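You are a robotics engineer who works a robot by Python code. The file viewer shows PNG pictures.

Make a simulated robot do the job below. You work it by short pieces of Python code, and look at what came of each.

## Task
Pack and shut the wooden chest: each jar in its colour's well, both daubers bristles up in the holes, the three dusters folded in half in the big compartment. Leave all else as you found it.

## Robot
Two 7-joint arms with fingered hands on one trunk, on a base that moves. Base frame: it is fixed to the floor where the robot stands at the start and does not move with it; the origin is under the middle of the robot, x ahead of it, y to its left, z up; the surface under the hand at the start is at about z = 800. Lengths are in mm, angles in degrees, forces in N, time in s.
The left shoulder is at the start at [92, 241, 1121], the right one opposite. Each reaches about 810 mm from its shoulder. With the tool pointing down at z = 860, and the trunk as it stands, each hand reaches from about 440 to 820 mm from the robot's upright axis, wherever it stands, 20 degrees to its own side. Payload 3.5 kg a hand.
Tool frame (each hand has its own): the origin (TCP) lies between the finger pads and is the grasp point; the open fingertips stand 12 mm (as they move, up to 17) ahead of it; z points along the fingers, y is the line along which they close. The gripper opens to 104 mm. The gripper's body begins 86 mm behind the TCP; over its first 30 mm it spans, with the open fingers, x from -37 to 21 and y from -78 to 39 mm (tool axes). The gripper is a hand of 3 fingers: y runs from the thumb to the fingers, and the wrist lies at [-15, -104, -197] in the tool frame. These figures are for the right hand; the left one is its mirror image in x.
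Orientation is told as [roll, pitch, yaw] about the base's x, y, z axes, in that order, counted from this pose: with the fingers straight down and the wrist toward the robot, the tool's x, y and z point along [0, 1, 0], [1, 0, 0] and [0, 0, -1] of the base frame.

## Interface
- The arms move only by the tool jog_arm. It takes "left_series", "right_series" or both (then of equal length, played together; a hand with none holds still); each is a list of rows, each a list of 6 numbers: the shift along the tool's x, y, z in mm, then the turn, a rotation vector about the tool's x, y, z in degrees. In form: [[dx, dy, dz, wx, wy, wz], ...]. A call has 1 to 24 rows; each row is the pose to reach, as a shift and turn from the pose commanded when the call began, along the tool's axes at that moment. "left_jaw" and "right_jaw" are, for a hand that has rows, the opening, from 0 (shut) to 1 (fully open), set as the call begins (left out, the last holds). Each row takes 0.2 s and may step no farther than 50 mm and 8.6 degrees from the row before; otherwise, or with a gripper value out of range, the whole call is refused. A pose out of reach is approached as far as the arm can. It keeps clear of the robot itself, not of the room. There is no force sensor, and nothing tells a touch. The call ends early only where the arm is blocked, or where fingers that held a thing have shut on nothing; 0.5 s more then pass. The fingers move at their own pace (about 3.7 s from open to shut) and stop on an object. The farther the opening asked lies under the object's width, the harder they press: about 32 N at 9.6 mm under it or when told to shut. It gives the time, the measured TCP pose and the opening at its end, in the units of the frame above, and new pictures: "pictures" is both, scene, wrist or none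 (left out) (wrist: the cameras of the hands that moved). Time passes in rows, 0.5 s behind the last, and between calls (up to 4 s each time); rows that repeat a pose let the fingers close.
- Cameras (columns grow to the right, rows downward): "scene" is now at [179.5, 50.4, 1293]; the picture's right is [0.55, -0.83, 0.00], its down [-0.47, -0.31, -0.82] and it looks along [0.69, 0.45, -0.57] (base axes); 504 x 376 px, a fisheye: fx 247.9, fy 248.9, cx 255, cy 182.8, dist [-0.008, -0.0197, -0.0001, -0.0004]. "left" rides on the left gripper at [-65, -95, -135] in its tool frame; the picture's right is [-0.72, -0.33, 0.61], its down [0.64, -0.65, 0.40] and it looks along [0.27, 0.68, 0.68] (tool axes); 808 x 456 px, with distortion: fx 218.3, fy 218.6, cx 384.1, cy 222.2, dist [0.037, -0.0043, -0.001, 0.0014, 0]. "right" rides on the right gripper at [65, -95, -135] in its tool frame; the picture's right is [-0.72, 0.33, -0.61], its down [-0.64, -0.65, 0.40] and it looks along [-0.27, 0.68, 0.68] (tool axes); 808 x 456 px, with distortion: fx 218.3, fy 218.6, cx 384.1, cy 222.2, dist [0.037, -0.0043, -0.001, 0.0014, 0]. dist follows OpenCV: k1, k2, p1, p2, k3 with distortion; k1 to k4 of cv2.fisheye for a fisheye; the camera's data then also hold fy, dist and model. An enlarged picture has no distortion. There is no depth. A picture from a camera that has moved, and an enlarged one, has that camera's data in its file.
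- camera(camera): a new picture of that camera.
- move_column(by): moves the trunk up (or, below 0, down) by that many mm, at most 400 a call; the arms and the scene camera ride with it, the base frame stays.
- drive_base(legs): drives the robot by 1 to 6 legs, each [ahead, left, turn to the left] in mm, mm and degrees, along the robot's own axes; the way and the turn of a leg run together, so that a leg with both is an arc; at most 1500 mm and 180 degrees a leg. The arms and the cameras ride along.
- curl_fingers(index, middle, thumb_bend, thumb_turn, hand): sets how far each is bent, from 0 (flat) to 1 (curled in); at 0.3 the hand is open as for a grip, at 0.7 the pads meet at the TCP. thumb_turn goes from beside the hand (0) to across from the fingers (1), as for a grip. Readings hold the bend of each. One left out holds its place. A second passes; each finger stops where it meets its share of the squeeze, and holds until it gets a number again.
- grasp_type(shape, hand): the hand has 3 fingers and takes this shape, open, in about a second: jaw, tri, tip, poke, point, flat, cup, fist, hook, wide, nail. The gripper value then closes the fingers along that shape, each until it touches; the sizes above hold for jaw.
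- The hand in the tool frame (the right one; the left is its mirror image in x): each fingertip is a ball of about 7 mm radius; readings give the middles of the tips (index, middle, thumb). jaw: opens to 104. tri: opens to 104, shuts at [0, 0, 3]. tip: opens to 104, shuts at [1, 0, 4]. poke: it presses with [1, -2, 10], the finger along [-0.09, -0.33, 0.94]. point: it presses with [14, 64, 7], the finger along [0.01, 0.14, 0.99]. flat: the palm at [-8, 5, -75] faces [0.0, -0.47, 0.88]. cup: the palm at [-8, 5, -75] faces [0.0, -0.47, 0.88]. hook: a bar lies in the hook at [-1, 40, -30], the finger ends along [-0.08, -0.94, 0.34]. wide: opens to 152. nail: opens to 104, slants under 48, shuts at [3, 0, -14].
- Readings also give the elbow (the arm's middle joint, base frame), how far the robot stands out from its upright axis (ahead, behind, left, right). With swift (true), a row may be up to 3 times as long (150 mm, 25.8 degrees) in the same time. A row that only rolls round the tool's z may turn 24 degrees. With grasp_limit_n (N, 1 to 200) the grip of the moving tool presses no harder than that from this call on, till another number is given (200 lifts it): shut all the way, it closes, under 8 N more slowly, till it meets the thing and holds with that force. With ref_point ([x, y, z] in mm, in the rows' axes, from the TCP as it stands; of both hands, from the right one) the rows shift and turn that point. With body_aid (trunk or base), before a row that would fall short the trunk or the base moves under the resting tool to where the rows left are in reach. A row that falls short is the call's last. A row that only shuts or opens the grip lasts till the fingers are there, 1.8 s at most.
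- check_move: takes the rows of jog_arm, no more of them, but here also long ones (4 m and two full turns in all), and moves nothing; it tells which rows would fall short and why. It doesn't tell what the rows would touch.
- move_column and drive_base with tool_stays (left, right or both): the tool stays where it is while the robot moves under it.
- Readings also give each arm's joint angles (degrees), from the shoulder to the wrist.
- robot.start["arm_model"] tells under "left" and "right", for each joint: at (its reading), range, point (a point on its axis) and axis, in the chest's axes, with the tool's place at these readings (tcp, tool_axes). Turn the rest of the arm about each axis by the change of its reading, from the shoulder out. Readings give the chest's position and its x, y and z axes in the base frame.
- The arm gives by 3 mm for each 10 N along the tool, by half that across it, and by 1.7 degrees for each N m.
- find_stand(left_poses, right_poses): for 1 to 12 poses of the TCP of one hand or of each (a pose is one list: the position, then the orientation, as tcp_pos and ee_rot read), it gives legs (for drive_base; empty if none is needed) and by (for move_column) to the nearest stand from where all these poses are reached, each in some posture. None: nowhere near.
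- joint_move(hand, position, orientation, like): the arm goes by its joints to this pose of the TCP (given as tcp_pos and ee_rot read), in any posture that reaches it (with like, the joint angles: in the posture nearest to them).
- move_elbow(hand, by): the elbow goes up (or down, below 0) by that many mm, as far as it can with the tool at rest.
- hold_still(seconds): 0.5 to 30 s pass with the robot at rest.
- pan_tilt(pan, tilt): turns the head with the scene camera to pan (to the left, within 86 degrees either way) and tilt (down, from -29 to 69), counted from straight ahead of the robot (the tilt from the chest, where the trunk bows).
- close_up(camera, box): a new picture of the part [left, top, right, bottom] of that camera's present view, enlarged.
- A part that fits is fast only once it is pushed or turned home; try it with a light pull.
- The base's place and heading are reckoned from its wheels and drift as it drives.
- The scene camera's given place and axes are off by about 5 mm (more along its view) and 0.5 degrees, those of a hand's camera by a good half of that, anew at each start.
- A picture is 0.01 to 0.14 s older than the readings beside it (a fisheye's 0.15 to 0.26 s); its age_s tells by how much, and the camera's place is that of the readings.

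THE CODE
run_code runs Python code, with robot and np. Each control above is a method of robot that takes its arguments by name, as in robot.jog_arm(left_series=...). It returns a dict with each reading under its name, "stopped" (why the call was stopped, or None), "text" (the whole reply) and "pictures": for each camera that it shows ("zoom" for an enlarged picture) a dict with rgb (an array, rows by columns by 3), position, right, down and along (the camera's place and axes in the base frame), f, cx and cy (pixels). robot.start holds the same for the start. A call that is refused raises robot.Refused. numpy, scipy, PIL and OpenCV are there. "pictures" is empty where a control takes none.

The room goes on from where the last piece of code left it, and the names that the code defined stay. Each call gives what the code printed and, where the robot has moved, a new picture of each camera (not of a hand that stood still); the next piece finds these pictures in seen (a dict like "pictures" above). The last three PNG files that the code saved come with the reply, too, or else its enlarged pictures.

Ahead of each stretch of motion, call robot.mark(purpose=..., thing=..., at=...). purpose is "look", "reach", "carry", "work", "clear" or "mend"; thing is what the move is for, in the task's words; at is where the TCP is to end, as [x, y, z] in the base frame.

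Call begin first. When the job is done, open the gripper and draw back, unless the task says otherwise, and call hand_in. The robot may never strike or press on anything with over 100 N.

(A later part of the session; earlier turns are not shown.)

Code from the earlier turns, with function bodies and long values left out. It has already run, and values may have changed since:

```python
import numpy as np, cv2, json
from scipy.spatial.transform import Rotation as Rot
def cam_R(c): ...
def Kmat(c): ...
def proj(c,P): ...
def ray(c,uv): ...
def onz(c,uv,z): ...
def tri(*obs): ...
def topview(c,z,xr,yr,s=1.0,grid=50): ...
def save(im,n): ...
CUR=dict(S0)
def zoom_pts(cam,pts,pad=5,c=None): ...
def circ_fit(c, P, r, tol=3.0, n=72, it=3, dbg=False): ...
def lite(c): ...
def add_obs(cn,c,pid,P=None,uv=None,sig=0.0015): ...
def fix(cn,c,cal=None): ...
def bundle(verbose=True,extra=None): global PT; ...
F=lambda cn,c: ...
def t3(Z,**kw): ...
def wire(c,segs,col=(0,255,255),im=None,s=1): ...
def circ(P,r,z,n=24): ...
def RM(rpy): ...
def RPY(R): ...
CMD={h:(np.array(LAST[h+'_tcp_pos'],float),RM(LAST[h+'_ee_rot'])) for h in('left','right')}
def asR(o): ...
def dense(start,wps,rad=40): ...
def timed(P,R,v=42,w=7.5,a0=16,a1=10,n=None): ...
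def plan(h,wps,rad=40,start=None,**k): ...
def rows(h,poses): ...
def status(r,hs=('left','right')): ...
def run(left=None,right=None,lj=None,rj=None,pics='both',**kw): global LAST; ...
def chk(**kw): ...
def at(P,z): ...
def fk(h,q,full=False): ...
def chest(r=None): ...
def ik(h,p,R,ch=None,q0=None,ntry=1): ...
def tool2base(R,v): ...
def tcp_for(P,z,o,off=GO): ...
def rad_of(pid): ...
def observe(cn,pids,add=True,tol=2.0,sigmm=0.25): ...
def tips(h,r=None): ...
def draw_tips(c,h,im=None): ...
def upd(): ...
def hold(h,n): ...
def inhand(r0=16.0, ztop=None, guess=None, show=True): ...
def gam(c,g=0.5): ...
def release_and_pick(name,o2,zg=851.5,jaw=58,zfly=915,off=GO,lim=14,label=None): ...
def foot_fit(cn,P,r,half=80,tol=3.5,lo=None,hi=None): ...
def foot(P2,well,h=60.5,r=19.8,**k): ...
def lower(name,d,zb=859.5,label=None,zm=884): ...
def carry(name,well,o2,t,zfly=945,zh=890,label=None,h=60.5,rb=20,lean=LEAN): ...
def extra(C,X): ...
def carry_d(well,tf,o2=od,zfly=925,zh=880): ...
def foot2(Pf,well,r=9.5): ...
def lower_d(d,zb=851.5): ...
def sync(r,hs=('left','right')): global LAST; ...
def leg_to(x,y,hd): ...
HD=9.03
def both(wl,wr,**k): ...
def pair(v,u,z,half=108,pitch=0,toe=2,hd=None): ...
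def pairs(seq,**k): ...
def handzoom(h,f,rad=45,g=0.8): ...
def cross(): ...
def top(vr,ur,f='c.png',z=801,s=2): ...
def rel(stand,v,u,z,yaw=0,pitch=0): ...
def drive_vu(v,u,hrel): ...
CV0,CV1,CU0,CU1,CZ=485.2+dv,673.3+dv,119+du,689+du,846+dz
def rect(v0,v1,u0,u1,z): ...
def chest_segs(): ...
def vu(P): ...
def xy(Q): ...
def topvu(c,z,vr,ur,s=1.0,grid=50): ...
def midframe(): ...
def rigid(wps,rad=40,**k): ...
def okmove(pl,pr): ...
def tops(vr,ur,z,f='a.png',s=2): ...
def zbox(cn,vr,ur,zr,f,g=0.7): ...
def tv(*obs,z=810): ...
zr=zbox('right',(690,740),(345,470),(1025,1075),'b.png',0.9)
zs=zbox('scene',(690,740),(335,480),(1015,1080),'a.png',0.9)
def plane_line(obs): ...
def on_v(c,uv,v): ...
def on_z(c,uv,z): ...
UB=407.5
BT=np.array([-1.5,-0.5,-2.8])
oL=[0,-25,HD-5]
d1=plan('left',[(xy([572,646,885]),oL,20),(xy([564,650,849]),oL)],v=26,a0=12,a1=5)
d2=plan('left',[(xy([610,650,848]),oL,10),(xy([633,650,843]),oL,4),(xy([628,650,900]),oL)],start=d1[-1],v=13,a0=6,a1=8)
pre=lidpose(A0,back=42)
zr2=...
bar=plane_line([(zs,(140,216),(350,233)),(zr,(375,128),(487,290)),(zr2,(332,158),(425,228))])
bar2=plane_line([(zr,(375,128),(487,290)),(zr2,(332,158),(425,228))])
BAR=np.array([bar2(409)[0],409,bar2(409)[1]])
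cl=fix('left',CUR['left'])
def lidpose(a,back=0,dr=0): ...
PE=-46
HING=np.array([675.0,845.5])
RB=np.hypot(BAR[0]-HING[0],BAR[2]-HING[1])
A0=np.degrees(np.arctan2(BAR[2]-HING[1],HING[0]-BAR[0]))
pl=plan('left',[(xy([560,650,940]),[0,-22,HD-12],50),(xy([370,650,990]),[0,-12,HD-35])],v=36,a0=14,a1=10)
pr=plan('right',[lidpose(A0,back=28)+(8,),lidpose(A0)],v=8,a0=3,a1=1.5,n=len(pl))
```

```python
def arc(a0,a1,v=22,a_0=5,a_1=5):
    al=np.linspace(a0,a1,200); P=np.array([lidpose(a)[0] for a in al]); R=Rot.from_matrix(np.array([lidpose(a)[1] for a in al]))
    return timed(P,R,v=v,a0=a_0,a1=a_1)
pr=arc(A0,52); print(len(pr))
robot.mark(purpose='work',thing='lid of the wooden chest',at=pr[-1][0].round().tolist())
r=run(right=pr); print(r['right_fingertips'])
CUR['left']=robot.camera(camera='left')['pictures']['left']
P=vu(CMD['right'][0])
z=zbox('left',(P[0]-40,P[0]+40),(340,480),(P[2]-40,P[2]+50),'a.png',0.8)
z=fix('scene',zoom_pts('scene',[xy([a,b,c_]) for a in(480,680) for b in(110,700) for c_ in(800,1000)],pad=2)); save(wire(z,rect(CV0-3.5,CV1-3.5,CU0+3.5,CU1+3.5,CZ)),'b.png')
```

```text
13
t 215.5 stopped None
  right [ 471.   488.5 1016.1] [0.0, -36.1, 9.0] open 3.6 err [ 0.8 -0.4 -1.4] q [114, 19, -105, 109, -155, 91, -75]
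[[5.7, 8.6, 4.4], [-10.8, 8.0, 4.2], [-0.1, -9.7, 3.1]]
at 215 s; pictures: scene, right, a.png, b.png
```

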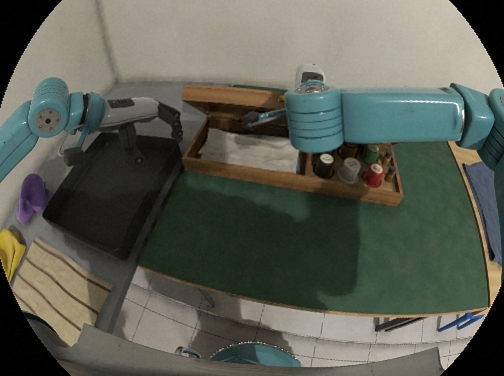

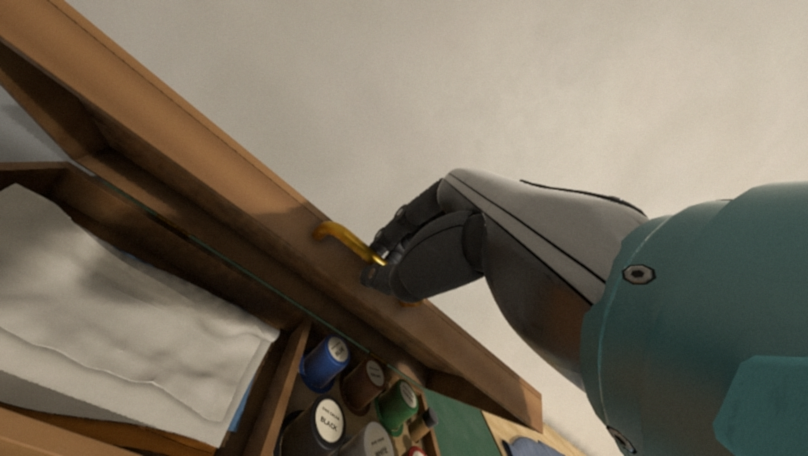

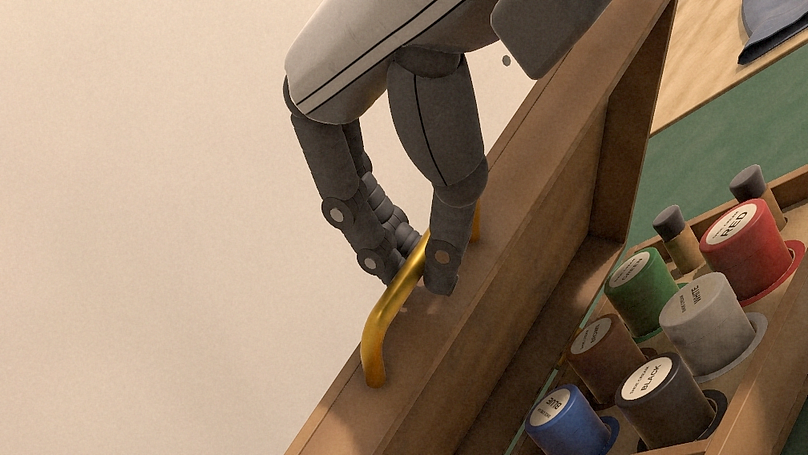

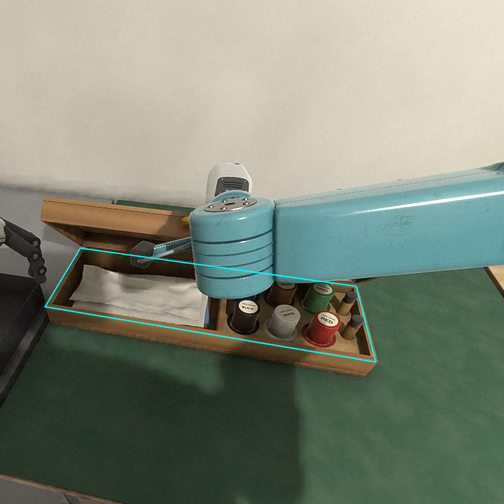

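```python
pr=arc(52,5.5,v=22,a_0=5,a_1=2); print(len(pr))
if 'every row' in robot.check_move(right_series=rows('right',pr))['text']:
    robot.mark(purpose='work',thing='lid of the wooden chest',at=pr[-1][0].round().tolist())
    r=run(right=pr); print(r['right_fingertips'])
    CUR['left']=robot.camera(camera='left')['pictures']['left']
    z=zbox('left',(440,500),(340,480),(800,900),'a.png',0.7)
    z=zbox('right',(480,490),(420,600),(800,890),'b.png',0.7)
    z=zbox('scene',(485,675),(600,700),(800,890),'c.png',0.8)
```

```text
16
t 219.0 stopped None
  right [388.9 475.1 864.8] [0.5, -46.1, 8.8] open 1.5 err [ 1.2 -0.6 -0.3] q [106, -1, -136, 113, -165, 110, -38]
[[5.9, 8.4, 3.7], [-12.5, 8.8, 3.9], [-0.3, -9.5, 3.7]]
at 219 s; pictures: scene, right, a.png, b.png, c.png
```

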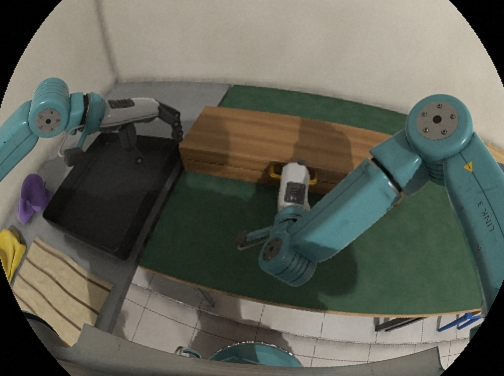

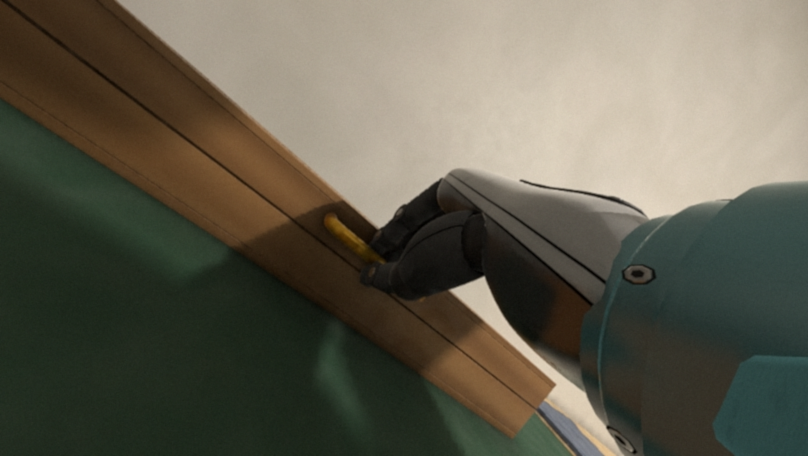

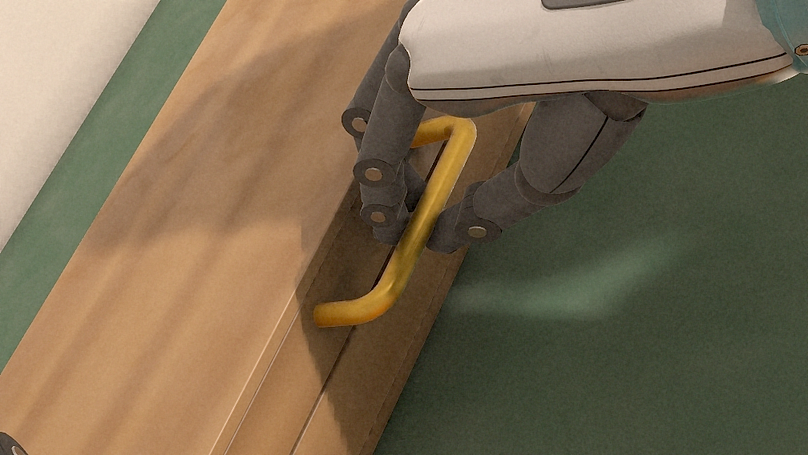

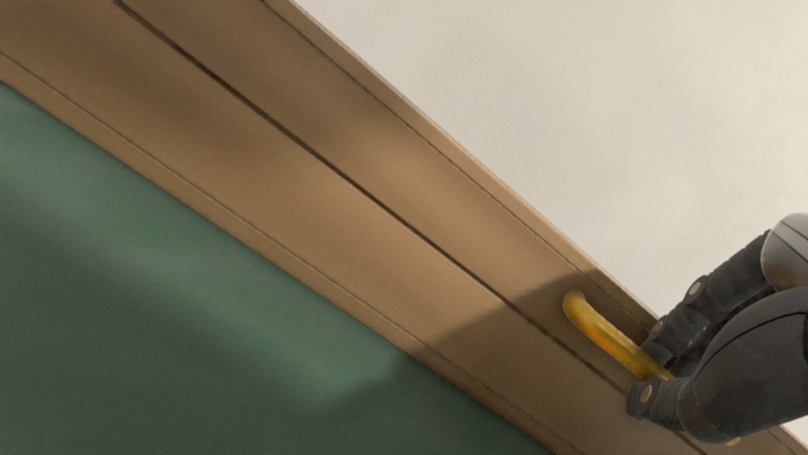

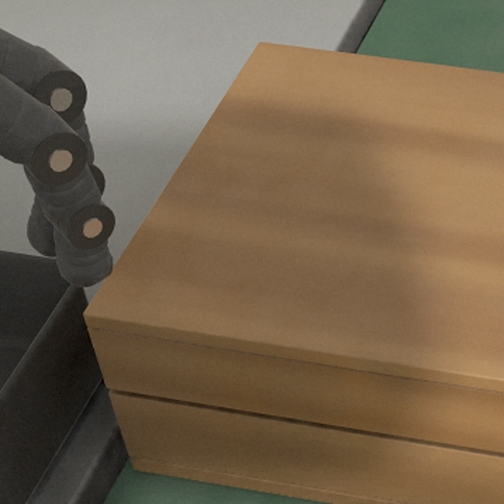

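```python
pr=[lidpose(5.0),lidpose(4.6)]
robot.mark(purpose='work',thing='lid of the wooden chest',at=pr[-1][0].round().tolist())
r=run(right=pr,pics='wrist'); print(r['right_fingertips'])
z=zbox('right',(484,486),(440,520),(825,865),'a.png',0.7)
p,R=CMD['right']
pr=hold('right',2)+plan('right',[(p-R@[0,0,45],R,20),(xy([380,330,990]),[0,-20,HD])],v=30,a0=6,a1=10)
if 'every row' in robot.check_move(right_series=rows('right',pr))['text']:
    robot.mark(purpose='clear',thing='lid handle',at=pr[-1][0].round().tolist())
    r=run(right=pr,rj=22)
    z=zbox('scene',(485,675),(110,700),(800,890),'b.png',0.8)
    z=zbox('right',(484,486),(400,560),(800,890),'c.png',0.7)
```

```text
t 219.9 stopped None
  right [389.2 475.1 863. ] [0.5, -46.2, 8.7] open 2.7 err [ 1.8 -0.6  1.4] q [106, -1, -136, 112, -165, 110, -37]
[[5.9, 8.4, 3.7], [-11.7, 9.0, 4.2], [-0.3, -9.5, 3.7]]
t 223.4 stopped None
  right [323.  385.9 989.9] [0.4, -20.1, 9.2] open 23.9 err [-0.5  0.3 -0.1] q [135, 26, -115, 144, -128, 93, -52]
at 223 s; pictures: scene, right, a.png, b.png, c.png
```

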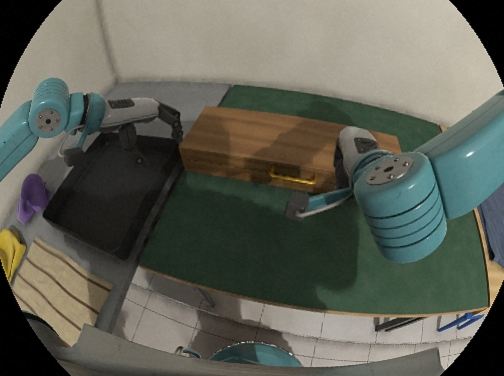

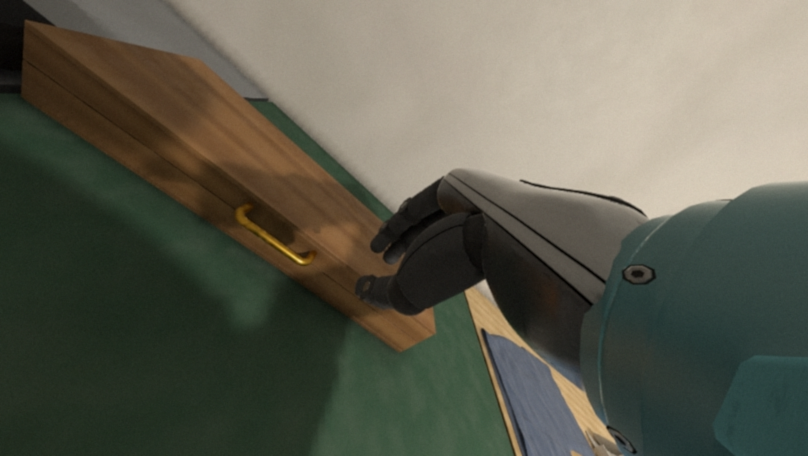

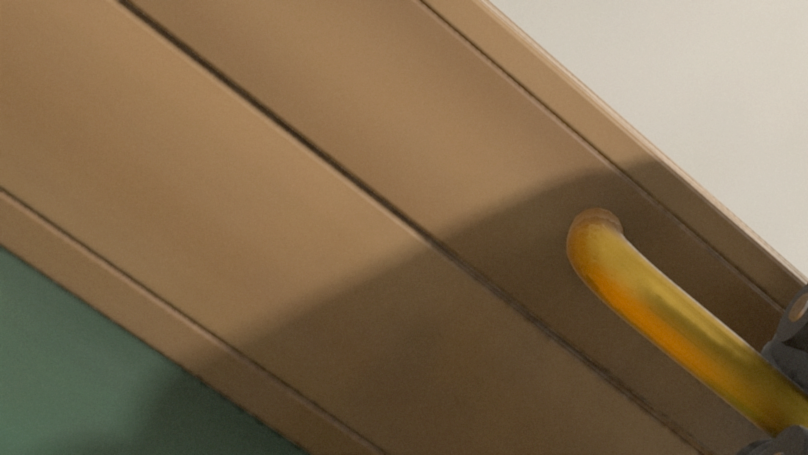

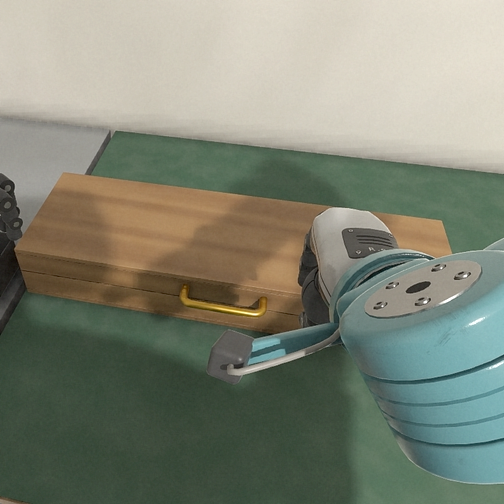

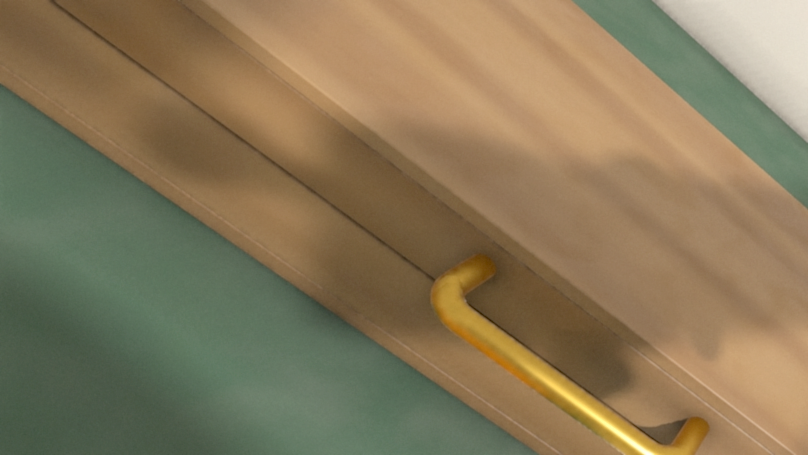

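```python
robot.mark(purpose='clear',thing='wooden chest',at=CMD['right'][0].round().tolist())
r=run(left=hold('left',1),right=hold('right',1),lj=76,rj=76)
z=fix('scene',zoom_pts('scene',[xy([a,b,c_]) for a in(440,680) for b in(400,720) for c_ in(800,890)],pad=2)); save(wire(z,rect(CV0-3.5,CV1-3.5,CU0+3.5,CU1+3.5,CZ+40)),'a.png')
z=zbox('left',(484,486),(120,400),(800,890),'b.png',0.7)
```

```text
t 224.4 stopped None
  left [263.8 699.7 990. ] [0.0, -12.2, -26.0] open 77.0 err [ 0.4 -0.3  0. ] q [95, 73, -75, 128, 83, -50, 15]
  right [323.4 386.  989.6] [0.3, -20.2, 9.1] open 76.4 err [-0.1  0.4 -0.4] q [135, 26, -115, 144, -128, 94, -52]
at 224 s; pictures: scene, right, left, a.png, b.png
```

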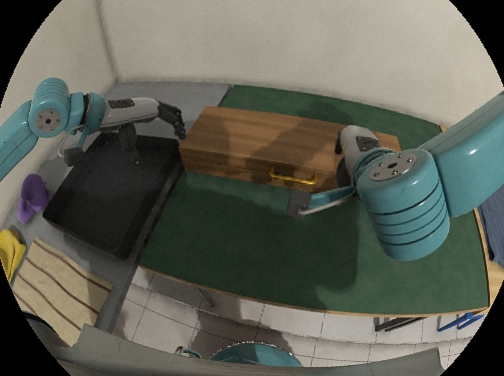

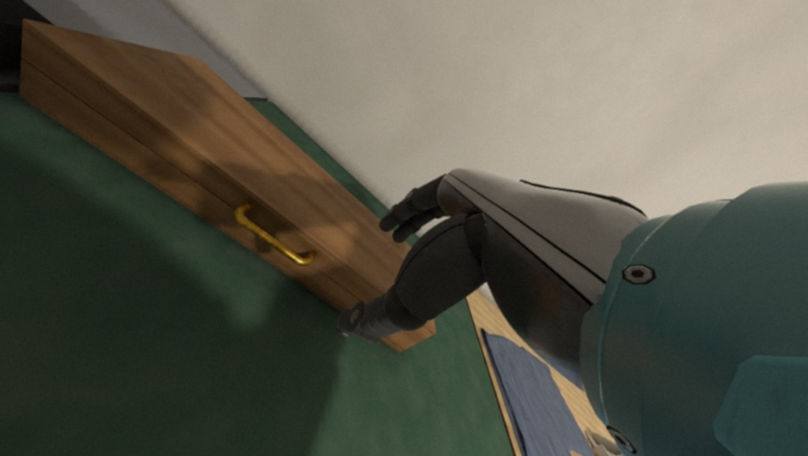

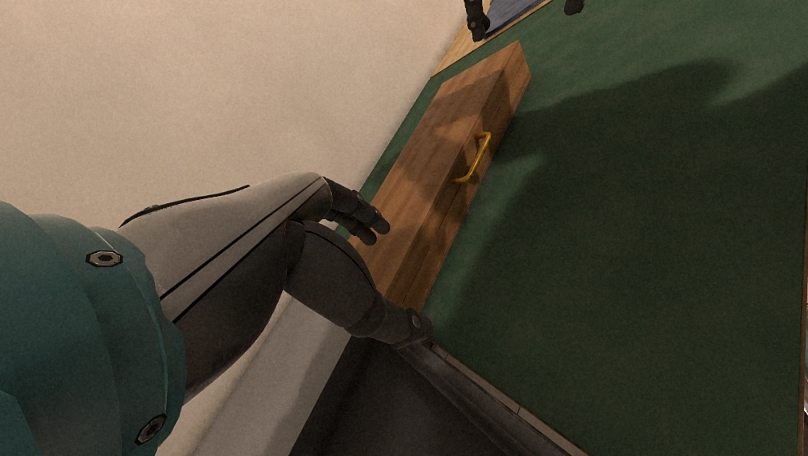

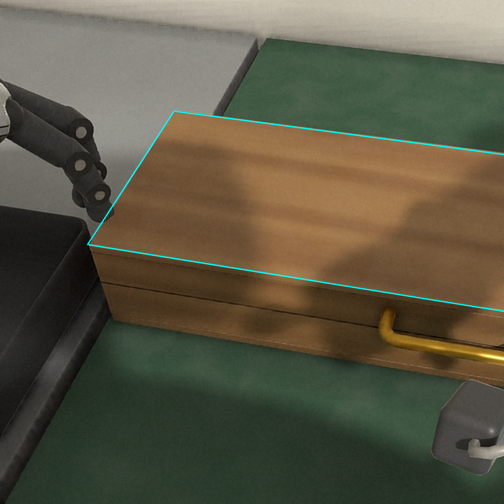

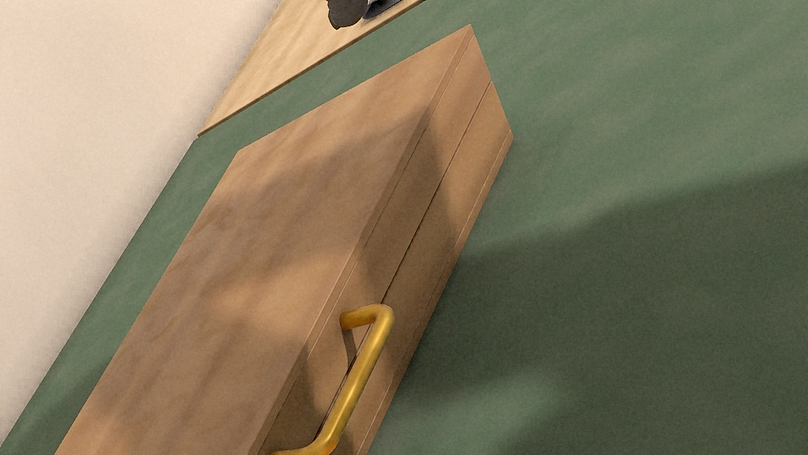

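Request:
hand_in()

```text
Handed in.
```

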